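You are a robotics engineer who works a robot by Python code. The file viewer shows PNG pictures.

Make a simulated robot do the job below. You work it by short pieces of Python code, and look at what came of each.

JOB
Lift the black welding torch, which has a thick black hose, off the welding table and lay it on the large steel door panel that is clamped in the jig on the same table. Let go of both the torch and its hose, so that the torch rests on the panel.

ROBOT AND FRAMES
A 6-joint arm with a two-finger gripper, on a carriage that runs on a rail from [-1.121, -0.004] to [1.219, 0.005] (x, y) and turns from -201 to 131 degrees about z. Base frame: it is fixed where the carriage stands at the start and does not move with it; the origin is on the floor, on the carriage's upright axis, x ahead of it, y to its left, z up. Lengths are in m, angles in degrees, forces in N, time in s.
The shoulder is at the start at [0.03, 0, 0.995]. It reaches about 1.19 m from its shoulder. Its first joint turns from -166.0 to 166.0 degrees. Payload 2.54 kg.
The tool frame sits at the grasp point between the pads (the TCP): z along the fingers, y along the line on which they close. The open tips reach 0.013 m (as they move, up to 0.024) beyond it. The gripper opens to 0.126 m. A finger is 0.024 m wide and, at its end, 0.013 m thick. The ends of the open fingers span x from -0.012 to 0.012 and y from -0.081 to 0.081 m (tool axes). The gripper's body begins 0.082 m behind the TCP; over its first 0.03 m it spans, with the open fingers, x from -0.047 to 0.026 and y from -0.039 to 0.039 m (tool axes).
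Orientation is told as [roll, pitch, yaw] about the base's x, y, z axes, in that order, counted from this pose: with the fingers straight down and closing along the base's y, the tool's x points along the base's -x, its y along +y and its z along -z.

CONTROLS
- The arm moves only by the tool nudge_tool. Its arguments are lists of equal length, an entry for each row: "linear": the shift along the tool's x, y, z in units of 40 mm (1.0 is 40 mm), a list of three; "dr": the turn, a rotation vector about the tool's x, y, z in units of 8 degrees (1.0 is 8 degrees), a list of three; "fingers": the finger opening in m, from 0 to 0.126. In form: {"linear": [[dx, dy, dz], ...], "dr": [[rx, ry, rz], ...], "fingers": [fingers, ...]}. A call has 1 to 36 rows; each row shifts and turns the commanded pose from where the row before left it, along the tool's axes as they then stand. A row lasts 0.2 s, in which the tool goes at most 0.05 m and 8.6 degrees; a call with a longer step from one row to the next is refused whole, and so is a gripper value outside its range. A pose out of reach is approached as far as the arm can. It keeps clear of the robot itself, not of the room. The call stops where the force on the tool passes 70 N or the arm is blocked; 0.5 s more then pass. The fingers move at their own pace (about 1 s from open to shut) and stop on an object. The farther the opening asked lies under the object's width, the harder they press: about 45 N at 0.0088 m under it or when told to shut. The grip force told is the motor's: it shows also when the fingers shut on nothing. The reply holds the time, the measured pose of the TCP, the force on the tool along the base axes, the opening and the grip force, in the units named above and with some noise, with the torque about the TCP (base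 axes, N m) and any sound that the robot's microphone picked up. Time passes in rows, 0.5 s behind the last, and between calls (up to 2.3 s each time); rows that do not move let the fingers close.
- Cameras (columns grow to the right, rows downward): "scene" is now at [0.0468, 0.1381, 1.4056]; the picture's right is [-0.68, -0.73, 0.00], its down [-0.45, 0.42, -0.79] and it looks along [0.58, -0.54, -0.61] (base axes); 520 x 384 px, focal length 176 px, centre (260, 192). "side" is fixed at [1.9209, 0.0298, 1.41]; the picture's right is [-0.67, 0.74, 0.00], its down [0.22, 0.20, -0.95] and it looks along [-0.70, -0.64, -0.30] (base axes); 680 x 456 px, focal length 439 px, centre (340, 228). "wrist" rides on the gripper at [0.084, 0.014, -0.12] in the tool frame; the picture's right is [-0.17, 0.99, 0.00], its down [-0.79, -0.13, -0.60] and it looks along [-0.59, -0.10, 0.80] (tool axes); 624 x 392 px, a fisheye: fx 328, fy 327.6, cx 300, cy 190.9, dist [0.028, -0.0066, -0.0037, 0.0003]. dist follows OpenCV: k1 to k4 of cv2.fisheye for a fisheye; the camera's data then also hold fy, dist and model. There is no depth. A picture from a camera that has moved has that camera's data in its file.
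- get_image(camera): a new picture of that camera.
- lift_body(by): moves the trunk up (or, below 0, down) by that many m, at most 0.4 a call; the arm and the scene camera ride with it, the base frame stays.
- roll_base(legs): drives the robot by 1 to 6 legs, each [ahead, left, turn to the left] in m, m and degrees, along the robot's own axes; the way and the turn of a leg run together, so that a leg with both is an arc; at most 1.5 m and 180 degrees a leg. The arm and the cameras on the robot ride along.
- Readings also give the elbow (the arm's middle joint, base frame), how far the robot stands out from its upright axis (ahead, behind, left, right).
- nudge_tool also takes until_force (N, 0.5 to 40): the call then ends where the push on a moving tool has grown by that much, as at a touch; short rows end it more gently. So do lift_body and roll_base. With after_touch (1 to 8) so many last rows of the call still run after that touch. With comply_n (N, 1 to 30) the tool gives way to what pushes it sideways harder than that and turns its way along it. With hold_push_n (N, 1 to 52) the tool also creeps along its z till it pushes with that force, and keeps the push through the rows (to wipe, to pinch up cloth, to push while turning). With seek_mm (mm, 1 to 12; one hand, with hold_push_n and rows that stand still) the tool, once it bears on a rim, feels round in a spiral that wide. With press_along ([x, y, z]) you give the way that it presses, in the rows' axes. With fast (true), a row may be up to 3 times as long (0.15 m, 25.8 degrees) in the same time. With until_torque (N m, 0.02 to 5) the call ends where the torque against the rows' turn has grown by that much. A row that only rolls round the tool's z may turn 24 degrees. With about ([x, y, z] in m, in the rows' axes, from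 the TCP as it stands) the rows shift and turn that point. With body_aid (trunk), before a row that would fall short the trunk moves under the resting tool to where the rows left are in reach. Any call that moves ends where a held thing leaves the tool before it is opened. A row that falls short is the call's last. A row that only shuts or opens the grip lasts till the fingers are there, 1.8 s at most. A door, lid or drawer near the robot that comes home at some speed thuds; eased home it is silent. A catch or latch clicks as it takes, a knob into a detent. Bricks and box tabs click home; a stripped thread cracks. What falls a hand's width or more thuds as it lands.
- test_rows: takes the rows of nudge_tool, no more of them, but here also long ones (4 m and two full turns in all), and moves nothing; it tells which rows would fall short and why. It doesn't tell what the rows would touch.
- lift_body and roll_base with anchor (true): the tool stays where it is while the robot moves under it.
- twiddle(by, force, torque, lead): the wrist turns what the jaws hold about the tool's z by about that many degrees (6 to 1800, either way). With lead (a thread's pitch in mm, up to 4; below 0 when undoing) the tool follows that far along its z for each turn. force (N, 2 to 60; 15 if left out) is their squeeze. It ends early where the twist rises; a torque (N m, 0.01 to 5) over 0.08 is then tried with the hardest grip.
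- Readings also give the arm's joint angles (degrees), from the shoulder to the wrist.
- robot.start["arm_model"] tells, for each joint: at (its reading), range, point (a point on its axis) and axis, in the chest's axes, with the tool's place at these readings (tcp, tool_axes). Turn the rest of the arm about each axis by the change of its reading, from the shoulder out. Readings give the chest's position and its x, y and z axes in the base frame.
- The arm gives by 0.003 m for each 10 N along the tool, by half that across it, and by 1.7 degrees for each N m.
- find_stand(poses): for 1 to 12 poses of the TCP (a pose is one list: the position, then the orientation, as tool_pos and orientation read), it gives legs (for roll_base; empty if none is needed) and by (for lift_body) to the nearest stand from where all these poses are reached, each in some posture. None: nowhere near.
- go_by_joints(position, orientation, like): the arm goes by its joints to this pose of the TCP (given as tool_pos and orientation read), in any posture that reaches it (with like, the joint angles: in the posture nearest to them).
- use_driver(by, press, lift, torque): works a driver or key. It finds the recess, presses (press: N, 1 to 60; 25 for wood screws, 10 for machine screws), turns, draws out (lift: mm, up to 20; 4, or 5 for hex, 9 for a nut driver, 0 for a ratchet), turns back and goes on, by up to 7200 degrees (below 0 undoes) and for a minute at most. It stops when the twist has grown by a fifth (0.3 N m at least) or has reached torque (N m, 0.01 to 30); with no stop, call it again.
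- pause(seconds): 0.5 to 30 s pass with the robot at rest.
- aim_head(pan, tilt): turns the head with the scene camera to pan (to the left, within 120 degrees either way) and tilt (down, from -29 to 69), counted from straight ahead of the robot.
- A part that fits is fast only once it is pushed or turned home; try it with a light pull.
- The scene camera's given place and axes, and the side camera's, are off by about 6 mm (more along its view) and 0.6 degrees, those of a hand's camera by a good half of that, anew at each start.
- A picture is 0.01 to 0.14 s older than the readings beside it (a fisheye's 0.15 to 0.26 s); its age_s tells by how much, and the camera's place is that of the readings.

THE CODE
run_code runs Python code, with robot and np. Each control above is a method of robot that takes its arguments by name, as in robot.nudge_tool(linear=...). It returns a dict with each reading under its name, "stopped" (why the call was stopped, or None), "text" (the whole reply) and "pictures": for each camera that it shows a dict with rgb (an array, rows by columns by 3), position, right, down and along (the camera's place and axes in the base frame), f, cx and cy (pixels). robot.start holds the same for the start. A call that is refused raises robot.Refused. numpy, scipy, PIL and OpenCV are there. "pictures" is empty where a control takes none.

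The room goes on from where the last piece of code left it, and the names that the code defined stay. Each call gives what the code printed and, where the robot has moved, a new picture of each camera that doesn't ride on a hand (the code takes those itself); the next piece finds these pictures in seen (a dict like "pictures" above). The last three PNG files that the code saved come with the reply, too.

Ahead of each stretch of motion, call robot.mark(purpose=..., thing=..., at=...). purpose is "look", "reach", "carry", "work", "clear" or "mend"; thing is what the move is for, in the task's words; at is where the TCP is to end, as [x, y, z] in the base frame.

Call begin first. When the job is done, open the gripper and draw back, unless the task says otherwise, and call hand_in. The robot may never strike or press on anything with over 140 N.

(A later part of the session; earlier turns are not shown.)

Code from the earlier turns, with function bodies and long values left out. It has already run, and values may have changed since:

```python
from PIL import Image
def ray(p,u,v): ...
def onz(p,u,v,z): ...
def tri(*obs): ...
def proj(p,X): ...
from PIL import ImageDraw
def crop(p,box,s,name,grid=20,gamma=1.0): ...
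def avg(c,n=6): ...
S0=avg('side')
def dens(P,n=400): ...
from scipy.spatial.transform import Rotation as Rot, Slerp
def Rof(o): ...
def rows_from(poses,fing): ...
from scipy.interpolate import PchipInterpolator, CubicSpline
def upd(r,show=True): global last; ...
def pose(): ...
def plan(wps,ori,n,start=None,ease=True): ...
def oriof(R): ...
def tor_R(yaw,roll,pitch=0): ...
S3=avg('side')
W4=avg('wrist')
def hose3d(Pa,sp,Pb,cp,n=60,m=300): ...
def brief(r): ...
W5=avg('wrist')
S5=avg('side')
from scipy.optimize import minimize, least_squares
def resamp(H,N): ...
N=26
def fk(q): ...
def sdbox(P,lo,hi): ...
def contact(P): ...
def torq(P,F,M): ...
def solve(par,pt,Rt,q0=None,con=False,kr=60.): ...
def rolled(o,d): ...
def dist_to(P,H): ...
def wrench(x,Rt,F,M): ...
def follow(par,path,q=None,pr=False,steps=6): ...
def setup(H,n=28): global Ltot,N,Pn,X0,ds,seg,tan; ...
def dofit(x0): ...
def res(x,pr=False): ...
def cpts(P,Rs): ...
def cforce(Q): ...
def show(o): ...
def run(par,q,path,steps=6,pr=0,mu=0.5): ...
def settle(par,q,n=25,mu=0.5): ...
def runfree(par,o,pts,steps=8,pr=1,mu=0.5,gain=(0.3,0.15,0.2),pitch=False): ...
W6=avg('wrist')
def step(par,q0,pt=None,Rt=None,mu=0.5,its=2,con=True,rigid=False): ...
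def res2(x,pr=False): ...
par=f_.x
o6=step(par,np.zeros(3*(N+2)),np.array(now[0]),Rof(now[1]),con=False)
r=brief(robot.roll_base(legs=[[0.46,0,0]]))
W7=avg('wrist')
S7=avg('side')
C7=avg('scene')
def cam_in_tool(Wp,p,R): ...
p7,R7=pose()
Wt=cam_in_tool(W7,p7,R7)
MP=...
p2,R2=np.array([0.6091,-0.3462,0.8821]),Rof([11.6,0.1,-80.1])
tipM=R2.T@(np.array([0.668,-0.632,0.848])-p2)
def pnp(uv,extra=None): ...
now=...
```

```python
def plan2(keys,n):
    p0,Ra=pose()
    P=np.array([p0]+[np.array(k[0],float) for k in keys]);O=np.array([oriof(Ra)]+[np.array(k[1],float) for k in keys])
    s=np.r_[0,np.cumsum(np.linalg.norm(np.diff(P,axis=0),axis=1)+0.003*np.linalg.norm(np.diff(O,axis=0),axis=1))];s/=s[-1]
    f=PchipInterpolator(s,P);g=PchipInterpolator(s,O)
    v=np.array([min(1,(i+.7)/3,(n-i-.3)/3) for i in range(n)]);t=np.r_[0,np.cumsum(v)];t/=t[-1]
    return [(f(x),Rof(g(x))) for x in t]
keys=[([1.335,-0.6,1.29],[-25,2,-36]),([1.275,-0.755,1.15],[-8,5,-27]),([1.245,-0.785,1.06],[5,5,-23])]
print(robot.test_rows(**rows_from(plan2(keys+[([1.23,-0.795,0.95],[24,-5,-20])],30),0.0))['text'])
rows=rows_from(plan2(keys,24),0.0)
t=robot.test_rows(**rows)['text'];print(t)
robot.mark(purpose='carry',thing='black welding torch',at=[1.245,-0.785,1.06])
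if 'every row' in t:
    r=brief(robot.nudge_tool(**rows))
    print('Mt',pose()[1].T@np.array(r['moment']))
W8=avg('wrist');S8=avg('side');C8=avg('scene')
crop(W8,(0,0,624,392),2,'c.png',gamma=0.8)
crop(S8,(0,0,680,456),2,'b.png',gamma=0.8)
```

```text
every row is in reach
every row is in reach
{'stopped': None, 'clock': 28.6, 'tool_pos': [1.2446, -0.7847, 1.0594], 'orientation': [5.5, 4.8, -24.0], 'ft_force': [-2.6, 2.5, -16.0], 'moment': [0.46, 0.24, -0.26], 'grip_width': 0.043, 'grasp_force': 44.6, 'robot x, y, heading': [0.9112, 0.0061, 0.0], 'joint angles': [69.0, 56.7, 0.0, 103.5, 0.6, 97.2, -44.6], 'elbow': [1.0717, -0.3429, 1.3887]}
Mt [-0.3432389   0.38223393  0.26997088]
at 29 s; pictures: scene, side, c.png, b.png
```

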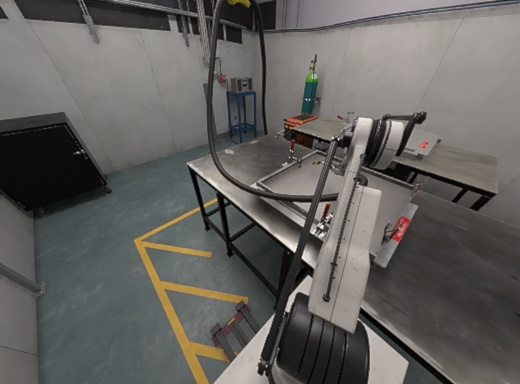

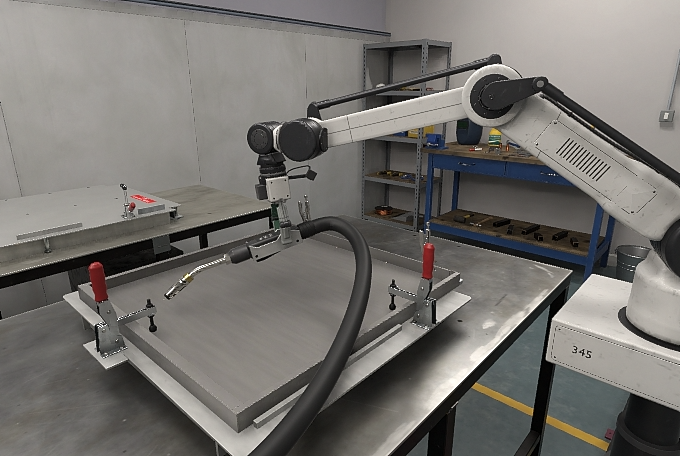

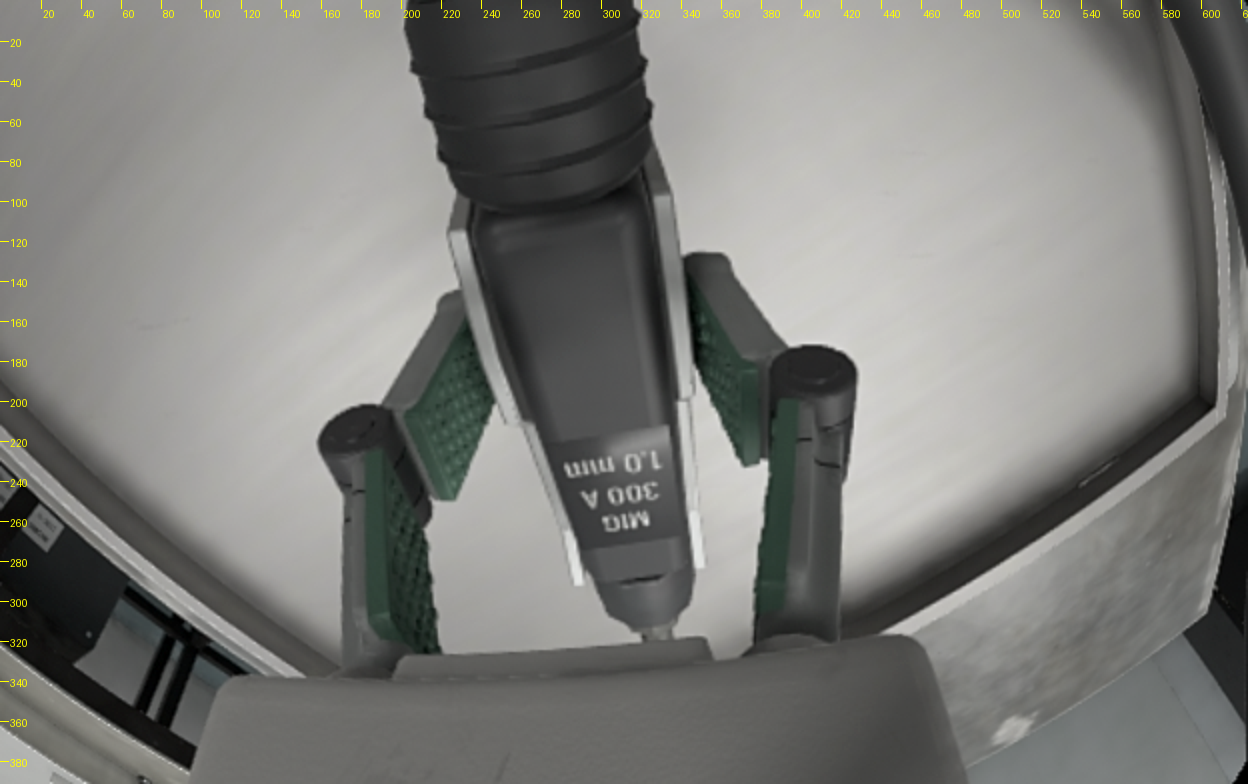

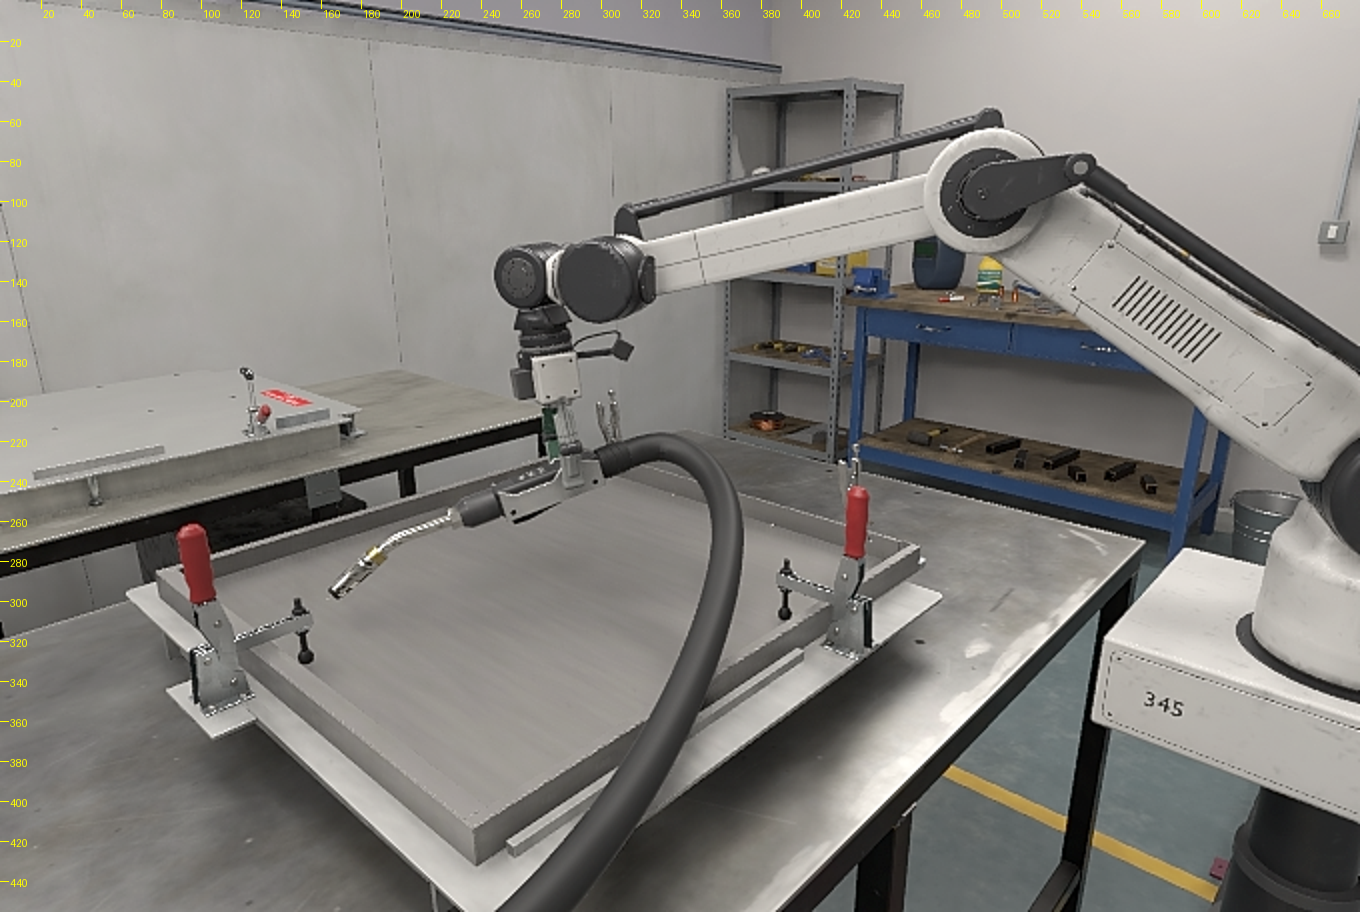

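```python
p8,R8=pose()
uv=[(288,291),(349,283),(254,210),(344,198),(273,220),(333,212),(339,267)]
a=pnp(uv,(S8,p8,R8,(166,298)));print(a,'tip',p8+R8@a[3])
a=pnp(uv);print(a,'tip',p8+R8@a[3])
print('spindle foot',tri((W5,446,167),(W6,457,166),(W4,597,203),(S0,392,306)))
print('rim corner',tri((W7,490,177),(W6,588,280),(W8,608,206),(S0,237,414)))
print('plate corner',tri((W7,519,155),(W6,604,257)))
print('panel base corner',[onz(S0,238,432,z).round(3) for z in (0.905,0.915)])
```

```text
(array([ 5.7, 10.8,  0.3]), array([-0.0032, -0.0019,  0.0019]), np.float64(2.6), array([-0.283, -0.008,  0.091])) tip [ 1.49555233 -0.89560057  0.94469172]
(array([ 5.8, 11.3,  0.4]), array([-0.0019, -0.0017,  0.0003]), np.float64(1.2), array([-0.281, -0.008,  0.091])) tip [ 1.49373165 -0.89478995  0.94485908]
spindle foot (array([ 1.1421, -0.5084,  0.9123]), [0.0067, 0.0028, 0.0003, 0.004])
rim corner (array([ 1.6211, -0.4596,  0.9376]), [0.0052, 0.0018, 0.0038, 0.0031])
plate corner (array([ 1.6686, -0.4111,  0.867 ]), [0.0009, 0.0009])
panel base corner [array([ 1.621, -0.456,  0.905]), array([ 1.627, -0.446,  0.915])]
at 29 s; pictures: none, as the robot has not moved
```

```python
robot.mark(purpose='carry',thing='black welding torch',at=[1.23,-0.80,0.947])
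rows=rows_from(plan2([([1.232,-0.80,0.968],[19,-9,-22])],10),0.0)
t=robot.test_rows(**rows)['text'];print(t)
r=brief(robot.nudge_tool(**rows));print('Mt',pose()[1].T@np.array(r['moment']))
if not r['stopped'] and r['ft_force'][2]<-5:
    p,R=pose();o=oriof(R)
    rows=rows_from(plan([p+[0,0,-0.03]],[o[0]+1,o[1]-1.5,o[2]],12,ease=False),0.0)
    r=brief(robot.nudge_tool(**rows,until_force=float(np.clip(-r['ft_force'][2]-3,4,12))));print('Mt',pose()[1].T@np.array(r['moment']))
W9=avg('wrist');S9=avg('side');C9=avg('scene')
crop(W9,(0,0,624,392),2,'c.png',gamma=0.8)
crop(S9,(130,160,430,380),4,'b.png',gamma=0.8)
```

```text
every row is in reach
{'stopped': None, 'clock': 30.9, 'tool_pos': [1.2298, -0.7995, 0.9698], 'orientation': [19.5, -9.7, -22.4], 'ft_force': [-3.8, 0.9, -7.8], 'moment': [0.66, -0.14, -0.39], 'grip_width': 0.043, 'grasp_force': 43.9, 'robot x, y, heading': [0.9112, 0.0061, 0.0], 'joint angles': [75.3, 65.2, 0.0, 110.3, 19.4, 99.9, -52.7], 'elbow': [1.0427, -0.3881, 1.3306]}
Mt [-0.58835291 -0.05057523  0.50851057]
Traceback (most recent call last):
  File "code37", line 8, in <module>
    rows=rows_from(plan([p+[0,0,-0.03]],[o[0]+1,o[1]-1.5,o[2]],12,ease=False),0.0)
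                   ~~~~^^^^^^^^^^^^^^^^^^^^^^^^^^^^^^^^^^^^^^^^^^^^^^^^^^^^^^
  File "code8", line 17, in plan
    v=np.array([min(1,(i+.7)/3,(n-i-.3)/3) if ease else 1 for i in range(n)]);t=np.r_[0,np.cumsum(v)];t/=t[-1]
                                                                                                      ^^^^^^^^
numpy._core._exceptions._UFuncOutputCastingError: Cannot cast ufunc 'divide' output from dtype('float64') to dtype('int64') with casting rule 'same_kind'
at 31 s; pictures: scene, side
```

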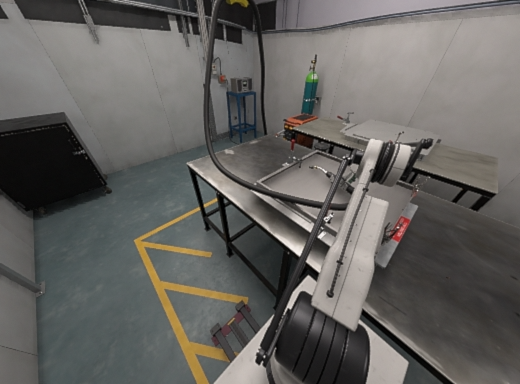

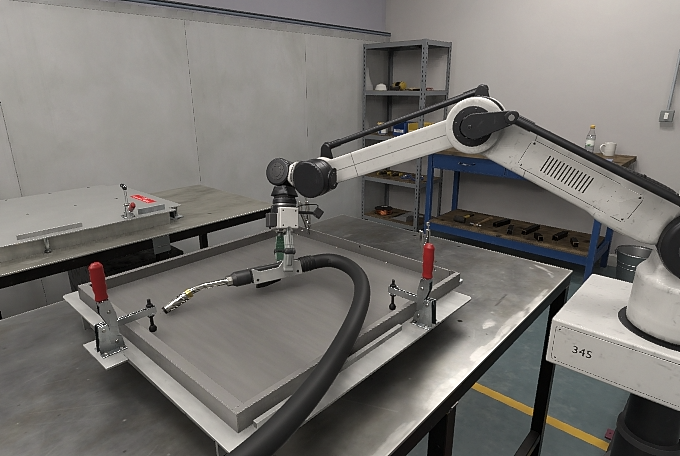

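```python
W9=avg('wrist');S9=avg('side');C9=avg('scene')
crop(W9,(0,0,624,392),2,'c.png',gamma=0.8)
crop(S9,(140,190,400,340),5,'b.png',gamma=0.8)
```

```text
at 31 s; pictures: c.png, b.png
```

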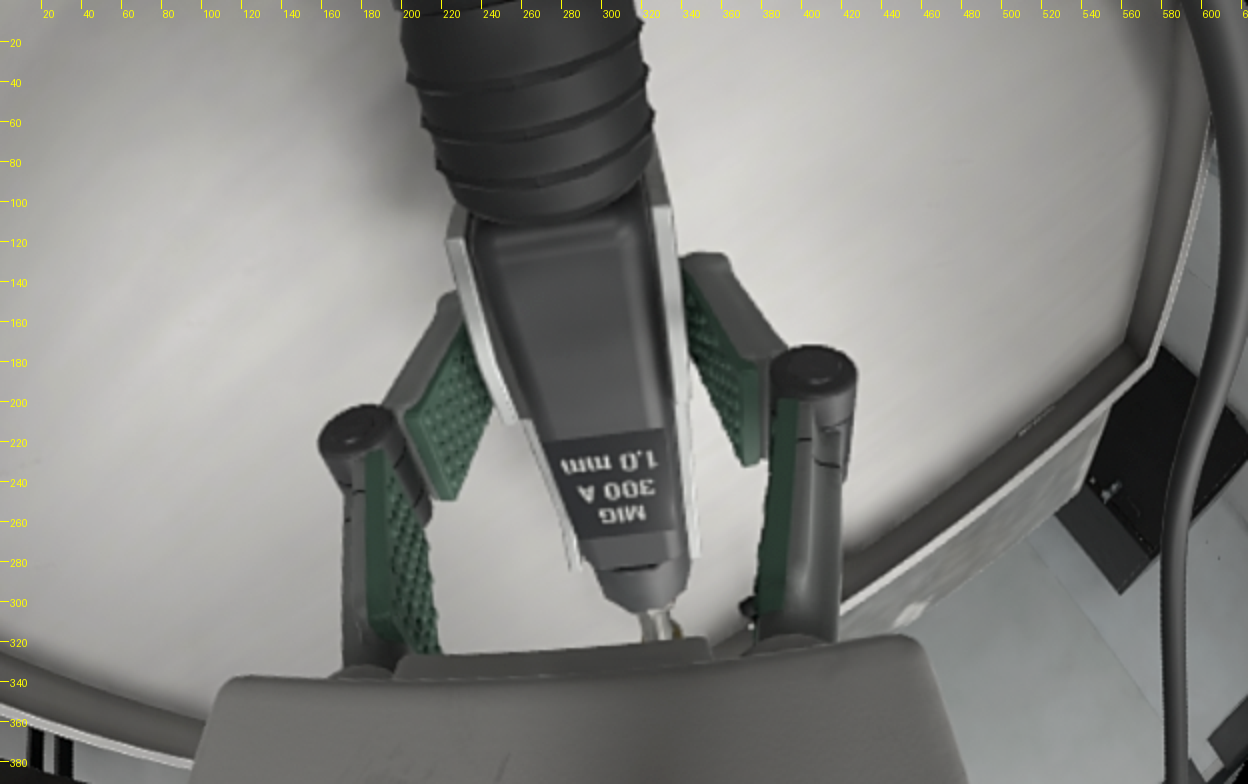

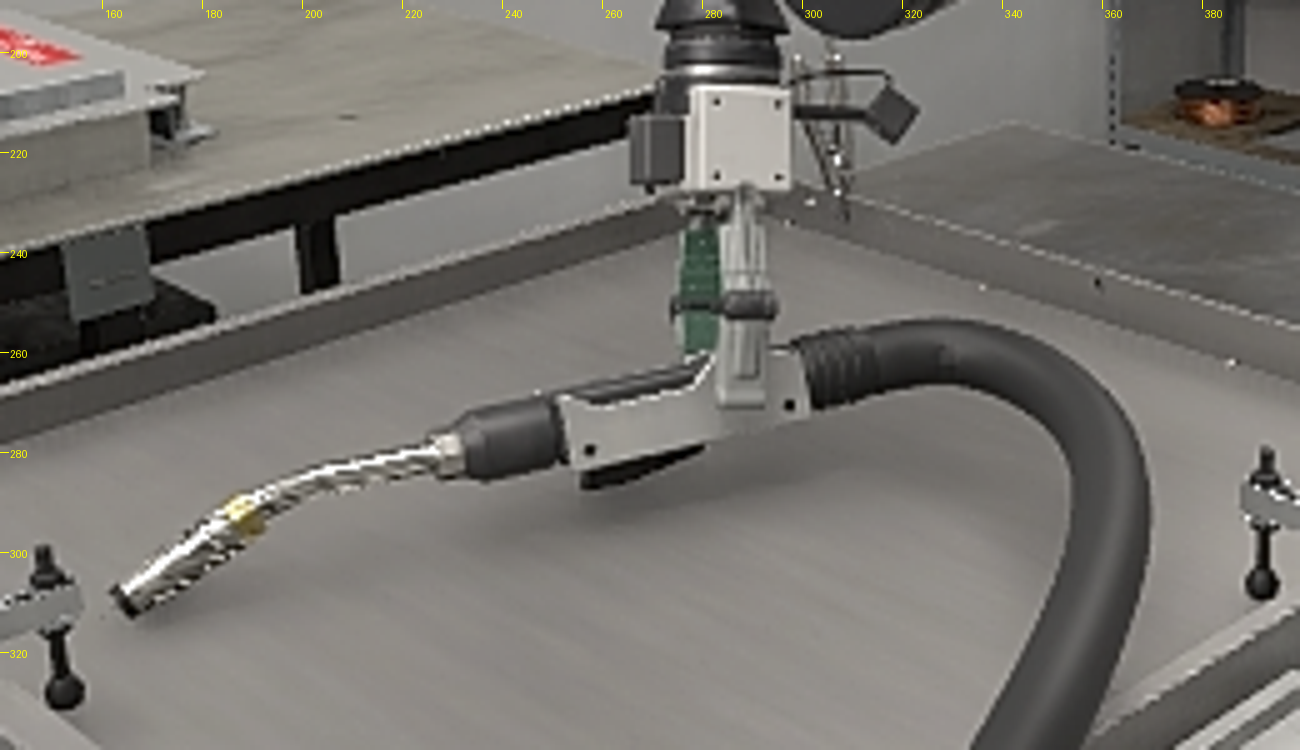

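```python
robot.mark(purpose='carry',thing='black welding torch',at=[1.228,-0.797,0.947])
p,R=pose();o=oriof(R);n=10
ps=[(p+np.array([-0.002,0.004,-0.03])*s,Rof(o+np.array([4,-5.5,-1.5])*s)) for s in np.linspace(0,1,n+1)]
rows=rows_from(ps,0.0);t=robot.test_rows(**rows)['text'];print(t)
if 'every row' in t:
    r=brief(robot.nudge_tool(**rows,until_force=7));print('Mt',pose()[1].T@np.array(r['moment']))
W10=avg('wrist');S10=avg('side');C10=avg('scene')
crop(W10,(0,0,624,392),2,'c.png',gamma=0.8)
crop(S10,(140,190,400,340),5,'b.png',gamma=0.8)
```

```text
every row is in reach
{'stopped': "stopped in row 9: the force on the tool changed by as much as was asked; the commanded pose now lies on the row's line, as far along as the tool got", 'clock': 33.1, 'tool_pos': [1.2278, -0.8006, 0.9526], 'orientation': [23.1, -12.6, -23.4], 'ft_force': [-3.6, 0.2, -5.5], 'moment': [0.86, 0.42, -0.1], 'grip_width': 0.043, 'grasp_force': 44.7, 'robot x, y, heading': [0.9112, 0.0061, 0.0], 'joint angles': [76.5, 67.0, 0.0, 112.0, 23.8, 101.1, -53.2], 'elbow': [1.035, -0.3952, 1.3145]}
  > stopped in row 9: the force on the tool changed by as much as was asked; the commanded pose now lies on the row's line, as far along as the tool got
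Mt [-0.58566152  0.57715093  0.49989737]
at 33 s; pictures: scene, side, c.png, b.png
```

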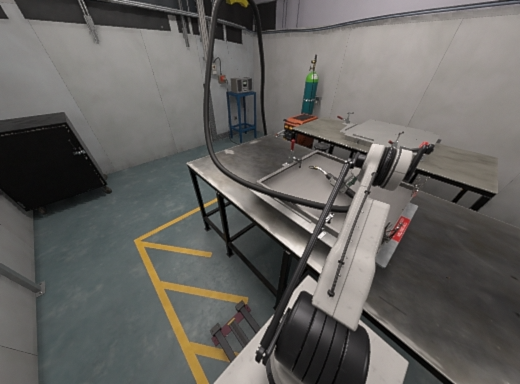

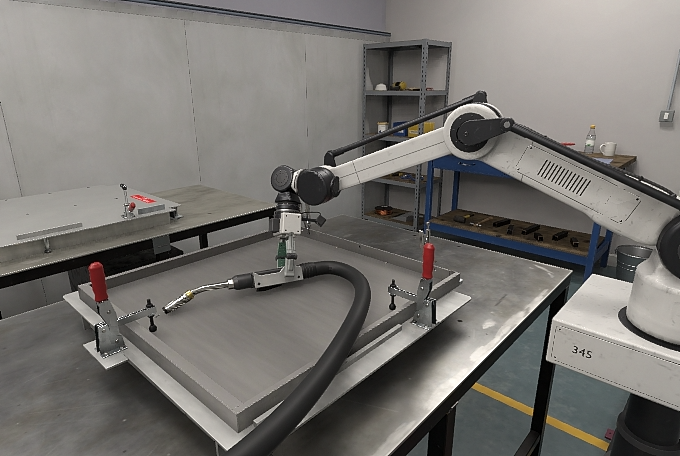

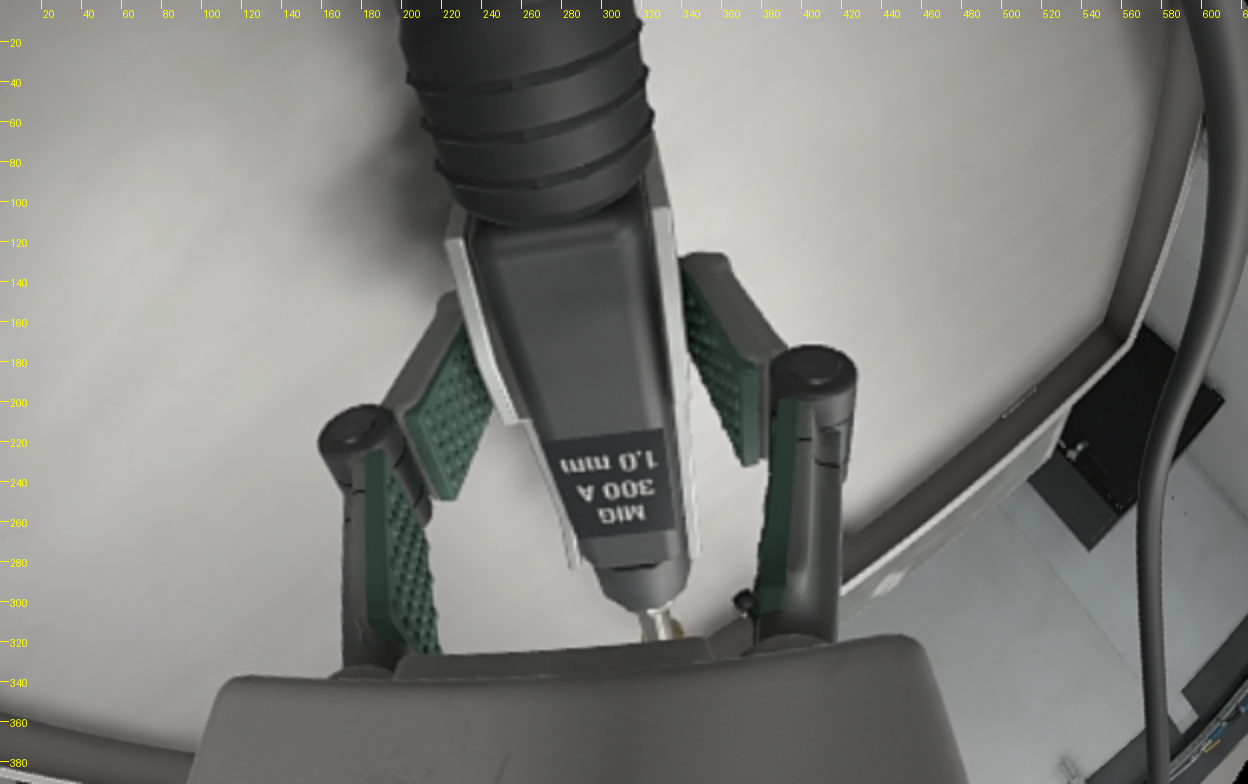

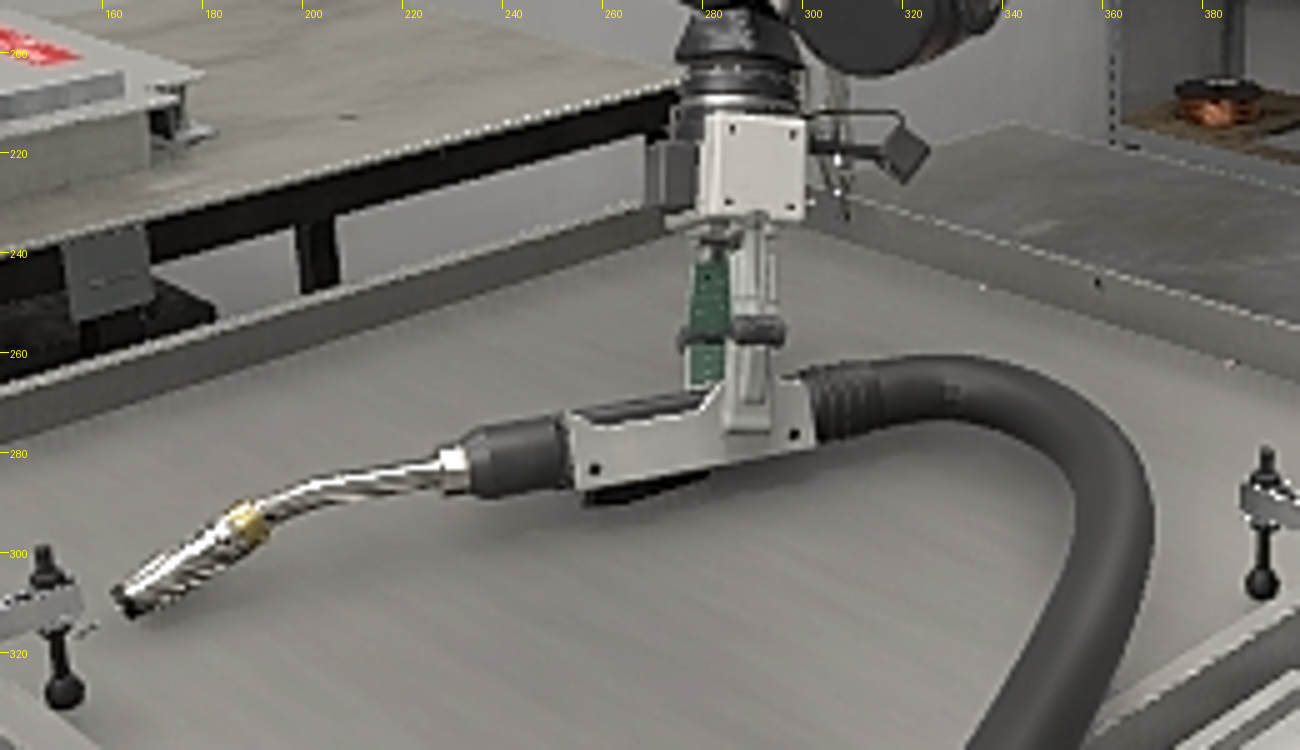

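```python
robot.mark(purpose='clear',thing='black welding torch',at=[1.226,-0.802,0.957])
r=brief(robot.nudge_tool(linear=[[0,0,0],[0,0,0],[0,0,-0.03],[0,0,-0.04],[0,0,-0.05]],dr=[[0,0,0]]*5,fingers=[0.044,0.05,0.057,0.065,0.072]))
W11=avg('wrist');S11=avg('side');C11=avg('scene')
crop(W11,(0,0,624,392),2,'c.png',gamma=0.8)
crop(S11,(140,190,400,340),5,'b.png',gamma=0.8)
```

```text
{'stopped': None, 'clock': 35.6, 'tool_pos': [1.2285, -0.8002, 0.9556], 'orientation': [21.9, -13.1, -22.1], 'ft_force': [-0.6, -1.0, -0.3], 'moment': [0.03, -0.01, -0.02], 'grip_width': 0.0709, 'grasp_force': 0.0, 'robot x, y, heading': [0.9112, 0.0061, 0.0], 'joint angles': [76.4, 66.3, 0.0, 112.1, 23.2, 100.2, -54.6], 'elbow': [1.0348, -0.3943, 1.3242]}
at 36 s; pictures: scene, side, c.png, b.png
```

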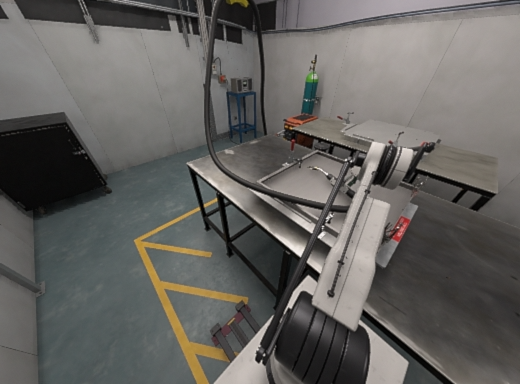

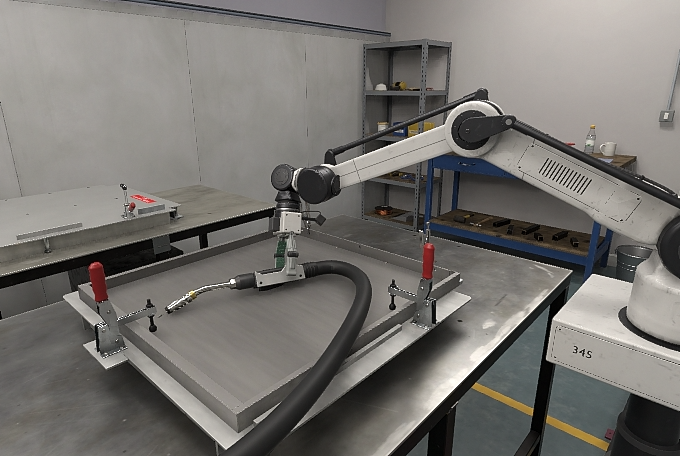

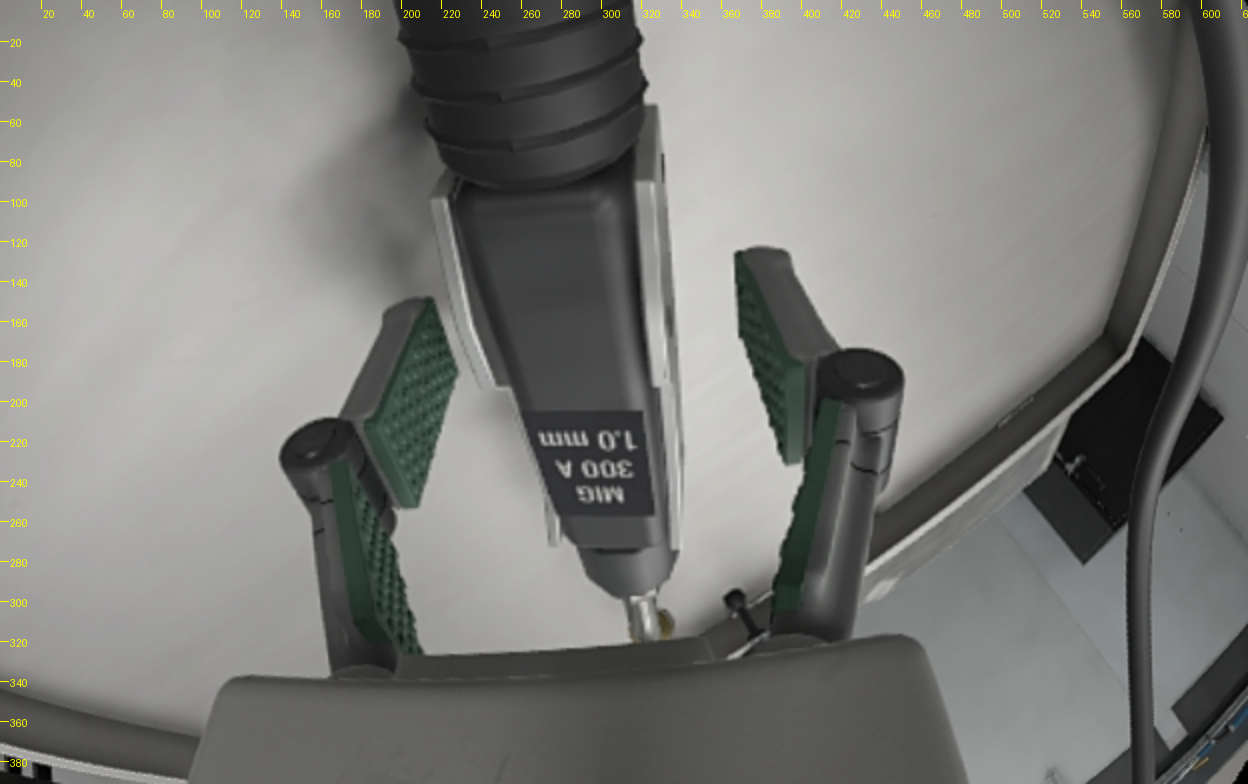

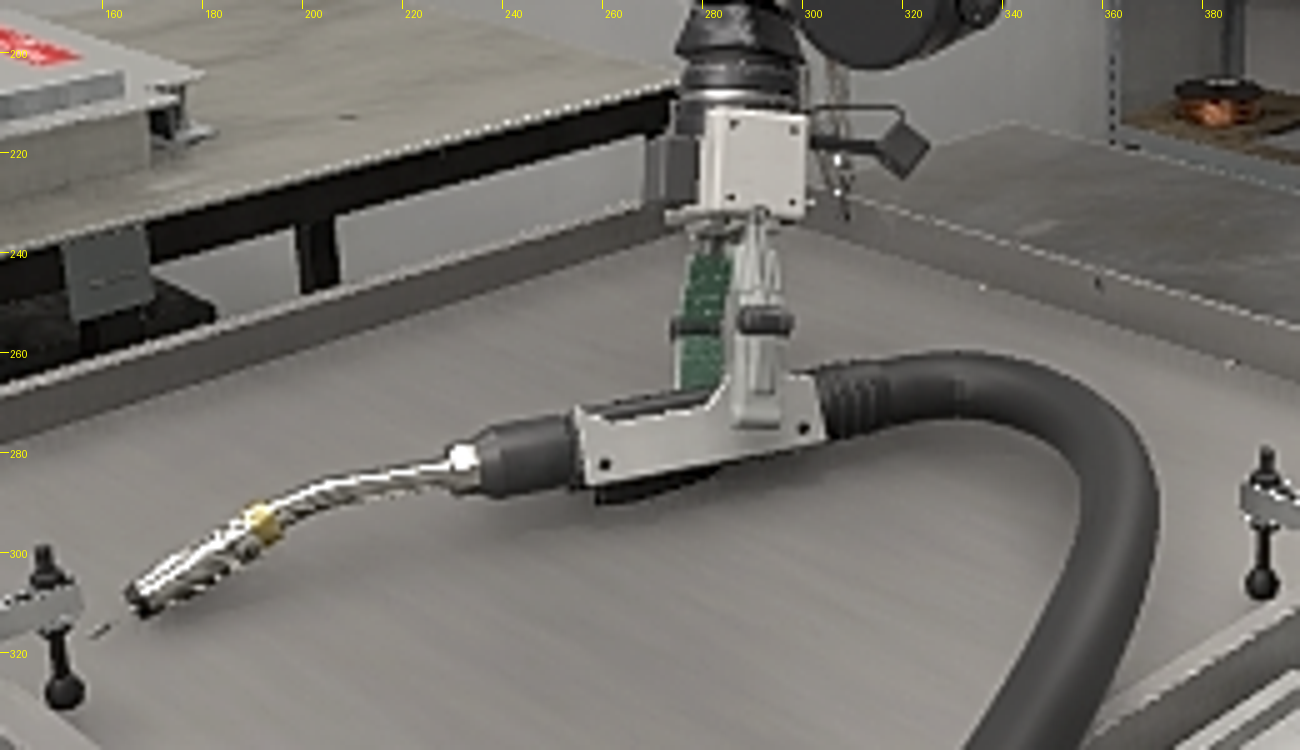

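```python
def tile(items,name,s=10,w=44,h=30,cols=3):
    im=Image.new('RGB',(cols*w*s,((len(items)+cols-1)//cols)*h*s))
    for i,(n,p,u,v) in enumerate(items):
        c=Image.fromarray((255*(p['rgb']/255.)**0.7).astype(np.uint8)).crop((u-w//2,v-h//2,u+w//2,v+h//2)).resize((w*s,h*s),Image.BICUBIC)
        ImageDraw.Draw(c).text((4,4),n,fill=(255,255,0));im.paste(c,((i%cols)*w*s,(i//cols)*h*s))
    im.save(name)
S12=avg('side',12)
tile([('S5',S5,402,195),('S7',S7,212,174),('S8',S8,165,299),('S9',S9,163,311),('S10',S10,163,311),('S12',S12,165,311)],'a.png')
tile([('S0',S0,524,274),('S3',S3,524,274),('S5',S5,497,198),('S9',S9,268,280),('S10',S10,268,284),('S12',S12,270,284)],'b.png')
```

```text
at 36 s; pictures: a.png, b.png
```

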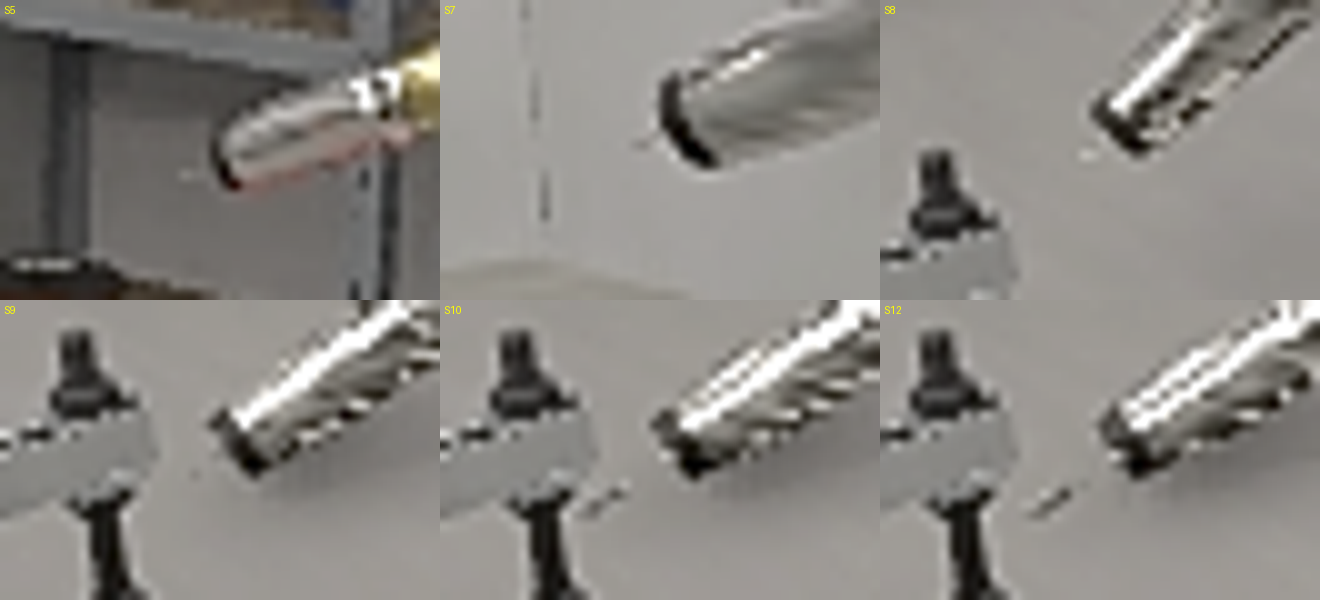

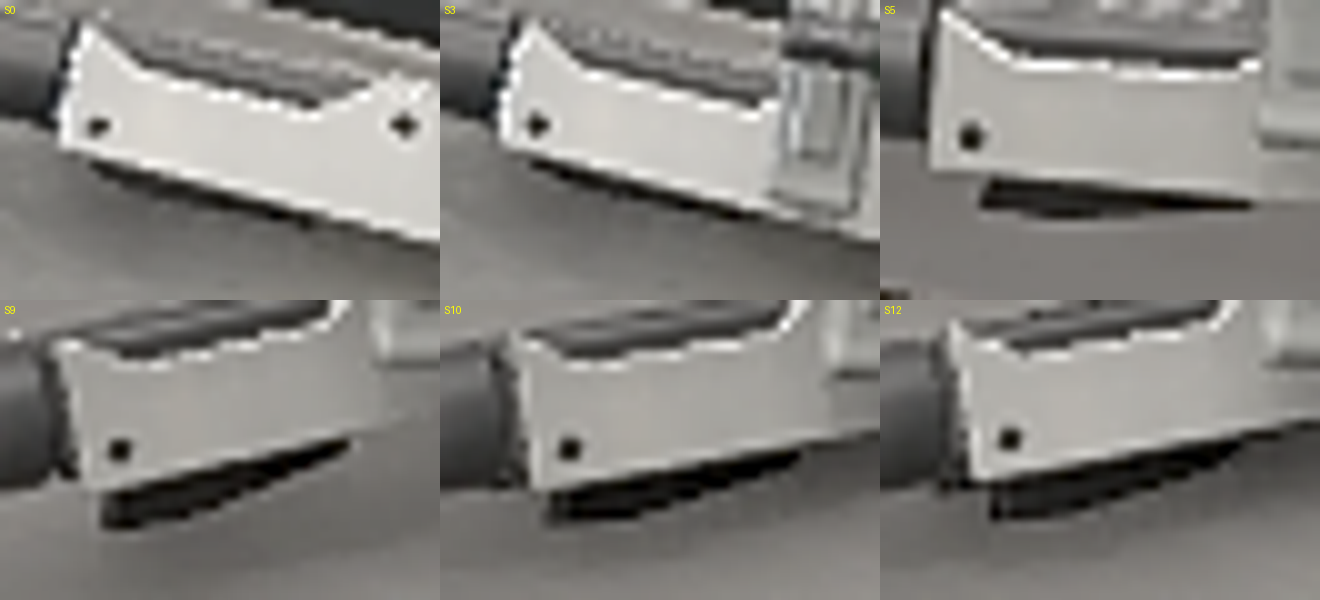

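```python
p,R=pose();o=oriof(R);print(R[:,2])
end=[1.16,-0.78,1.18]
robot.mark(purpose='clear',thing='black welding torch',at=end)
ps=plan2([(p-R[:,2]*0.045,o),(end,[0,0,-22])],12)
rows=rows_from(ps,[0.072]*3+list(np.linspace(0.08,0.12,9)))
t=robot.test_rows(**rows)['text'];print(t)
print([(R.T@(q-p)).round(3).tolist() for q,_ in ps[:5]])
if 'every row' in t: r=brief(robot.nudge_tool(**rows))
W13=avg('wrist');S13=avg('side');C13=avg('scene')
crop(W13,(0,0,624,392),2,'c.png',gamma=0.8)
crop(S13,(40,160,480,456),3,'b.png',gamma=0.8)
tile([('S12',S12,165,311),('S13',S13,165,311),('S0 clamp',S0,428,250),('S12',S12,270,284),('S13',S13,270,284),('S13 clamp',S13,428,250)],'a.png')
```

```text
[ 0.33517167  0.26646567 -0.90369021]
every row is in reach
[[0.0, 0.0, 0.0], [-0.0, -0.0, -0.008], [-0.0, -0.002, -0.028], [0.001, 0.003, -0.055], [0.003, 0.01, -0.082]]
{'stopped': None, 'clock': 38.5, 'tool_pos': [1.1608, -0.7804, 1.1801], 'orientation': [-0.1, -0.5, -21.9], 'ft_force': [0.5, -0.4, -0.9], 'moment': [-0.02, 0.0, 0.0], 'grip_width': 0.1185, 'grasp_force': 0.1, 'robot x, y, heading': [0.9111, 0.0061, 0.0], 'joint angles': [74.3, 42.8, 0.0, 97.9, 0.3, 89.7, -52.3], 'elbow': [1.0185, -0.2883, 1.4715]}
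at 39 s; pictures: scene, side, c.png, b.png, a.png
```

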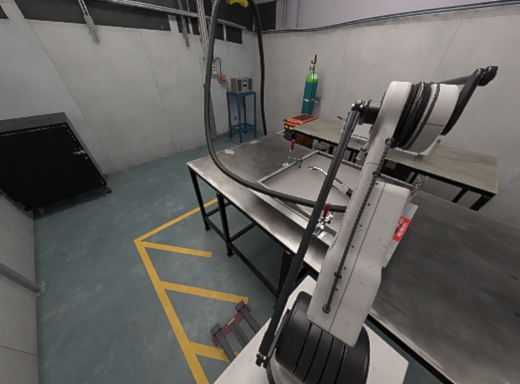

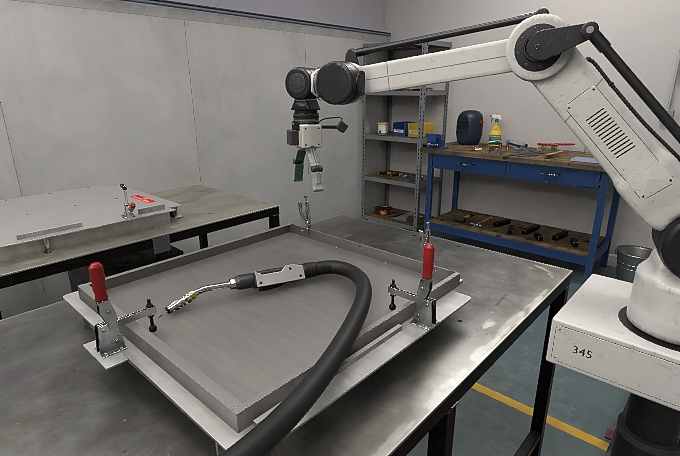

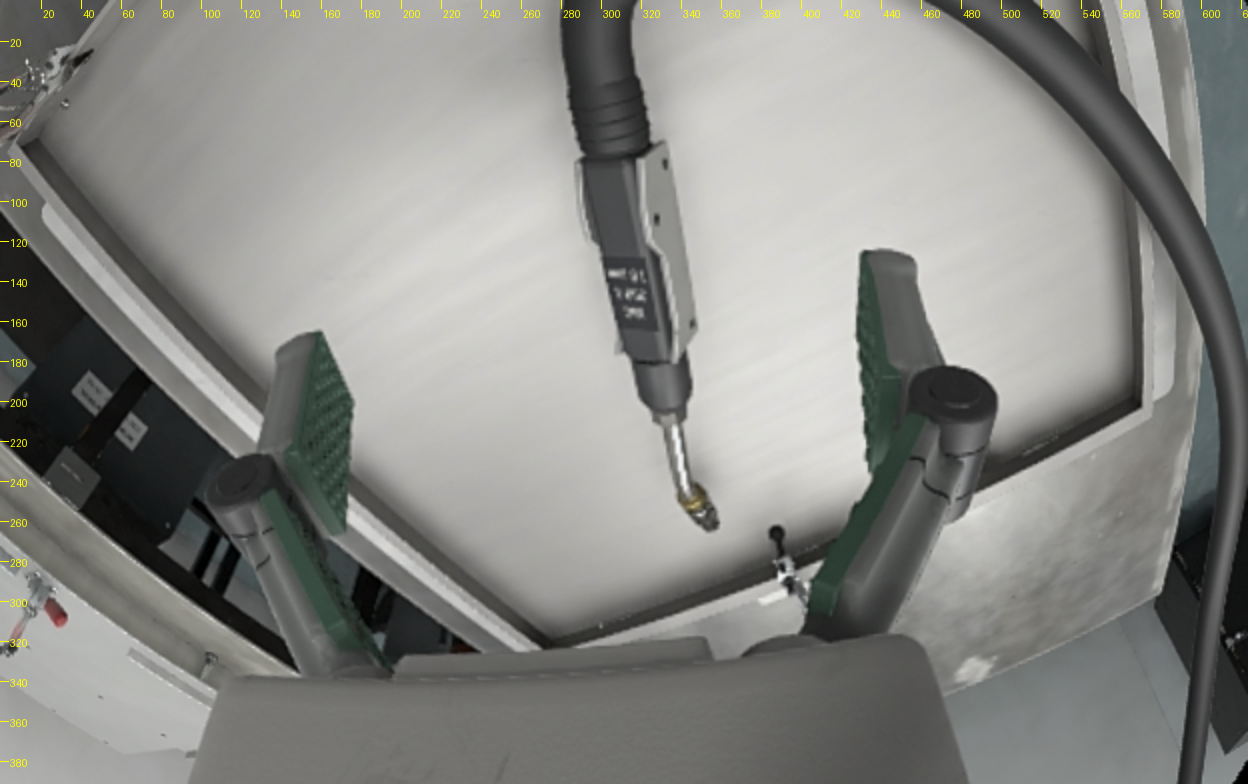

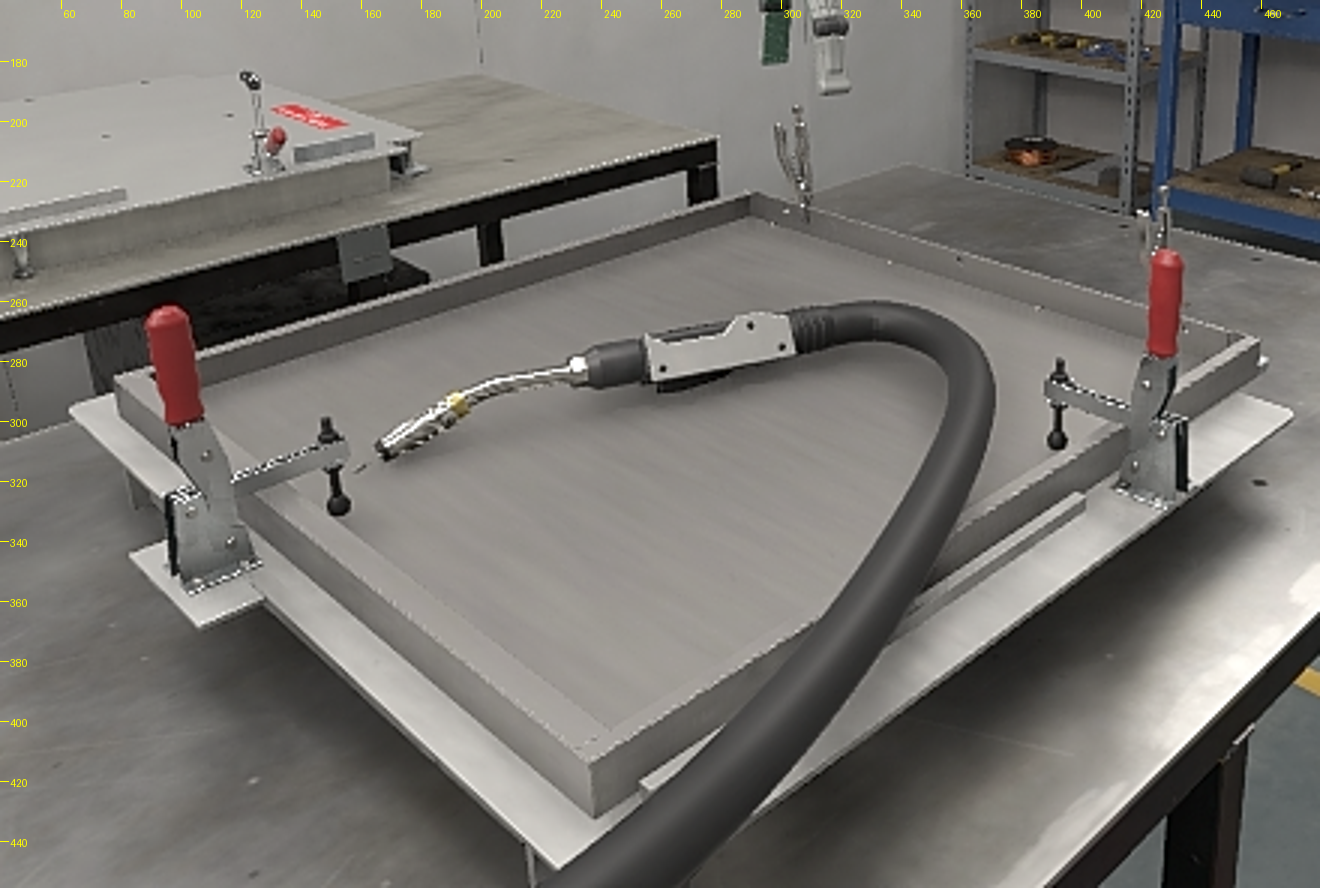

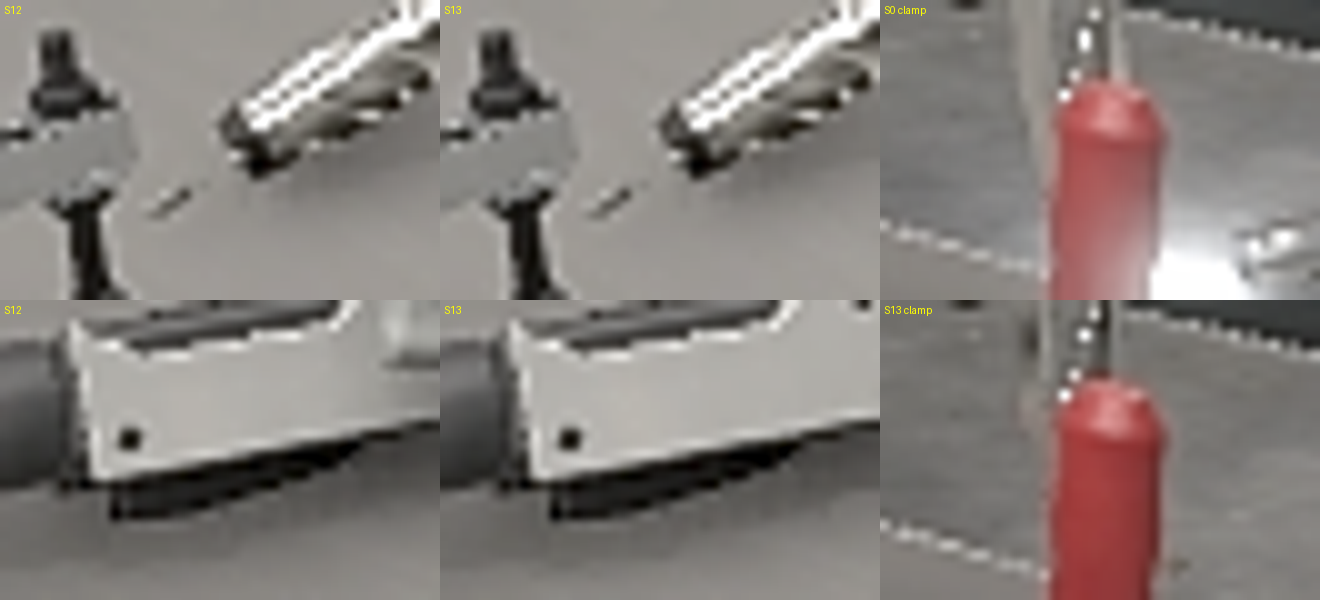

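```python
print('front screw',tri((S13,260.5,282),(W13,346,161)))
print('rear screw',tri((S13,300,275),(W13,332,81)))
print('nozzle',tri((S13,167,309.5),(W13,355,261)))
d=np.abs(S13['rgb'].astype(int)-S12['rgb'].astype(int)).mean(2)
print('change round nozzle/handle front',d[270:320,160:272].max(),'hose',d[290:456,230:380].max())
```

```text
front screw (array([ 1.3061, -0.7999,  0.9433]), [0.0011, 0.0011])
rear screw (array([ 1.2042, -0.7643,  0.9402]), [0.0008, 0.0008])
nozzle (array([ 1.5158, -0.8825,  0.9196]), [0.0003, 0.0003])
change round nozzle/handle front 42.333333333333336 hose 39.333333333333336
at 39 s; pictures: none, as the robot has not moved
```

Request:
hand_in()

```text
Handed in.
```

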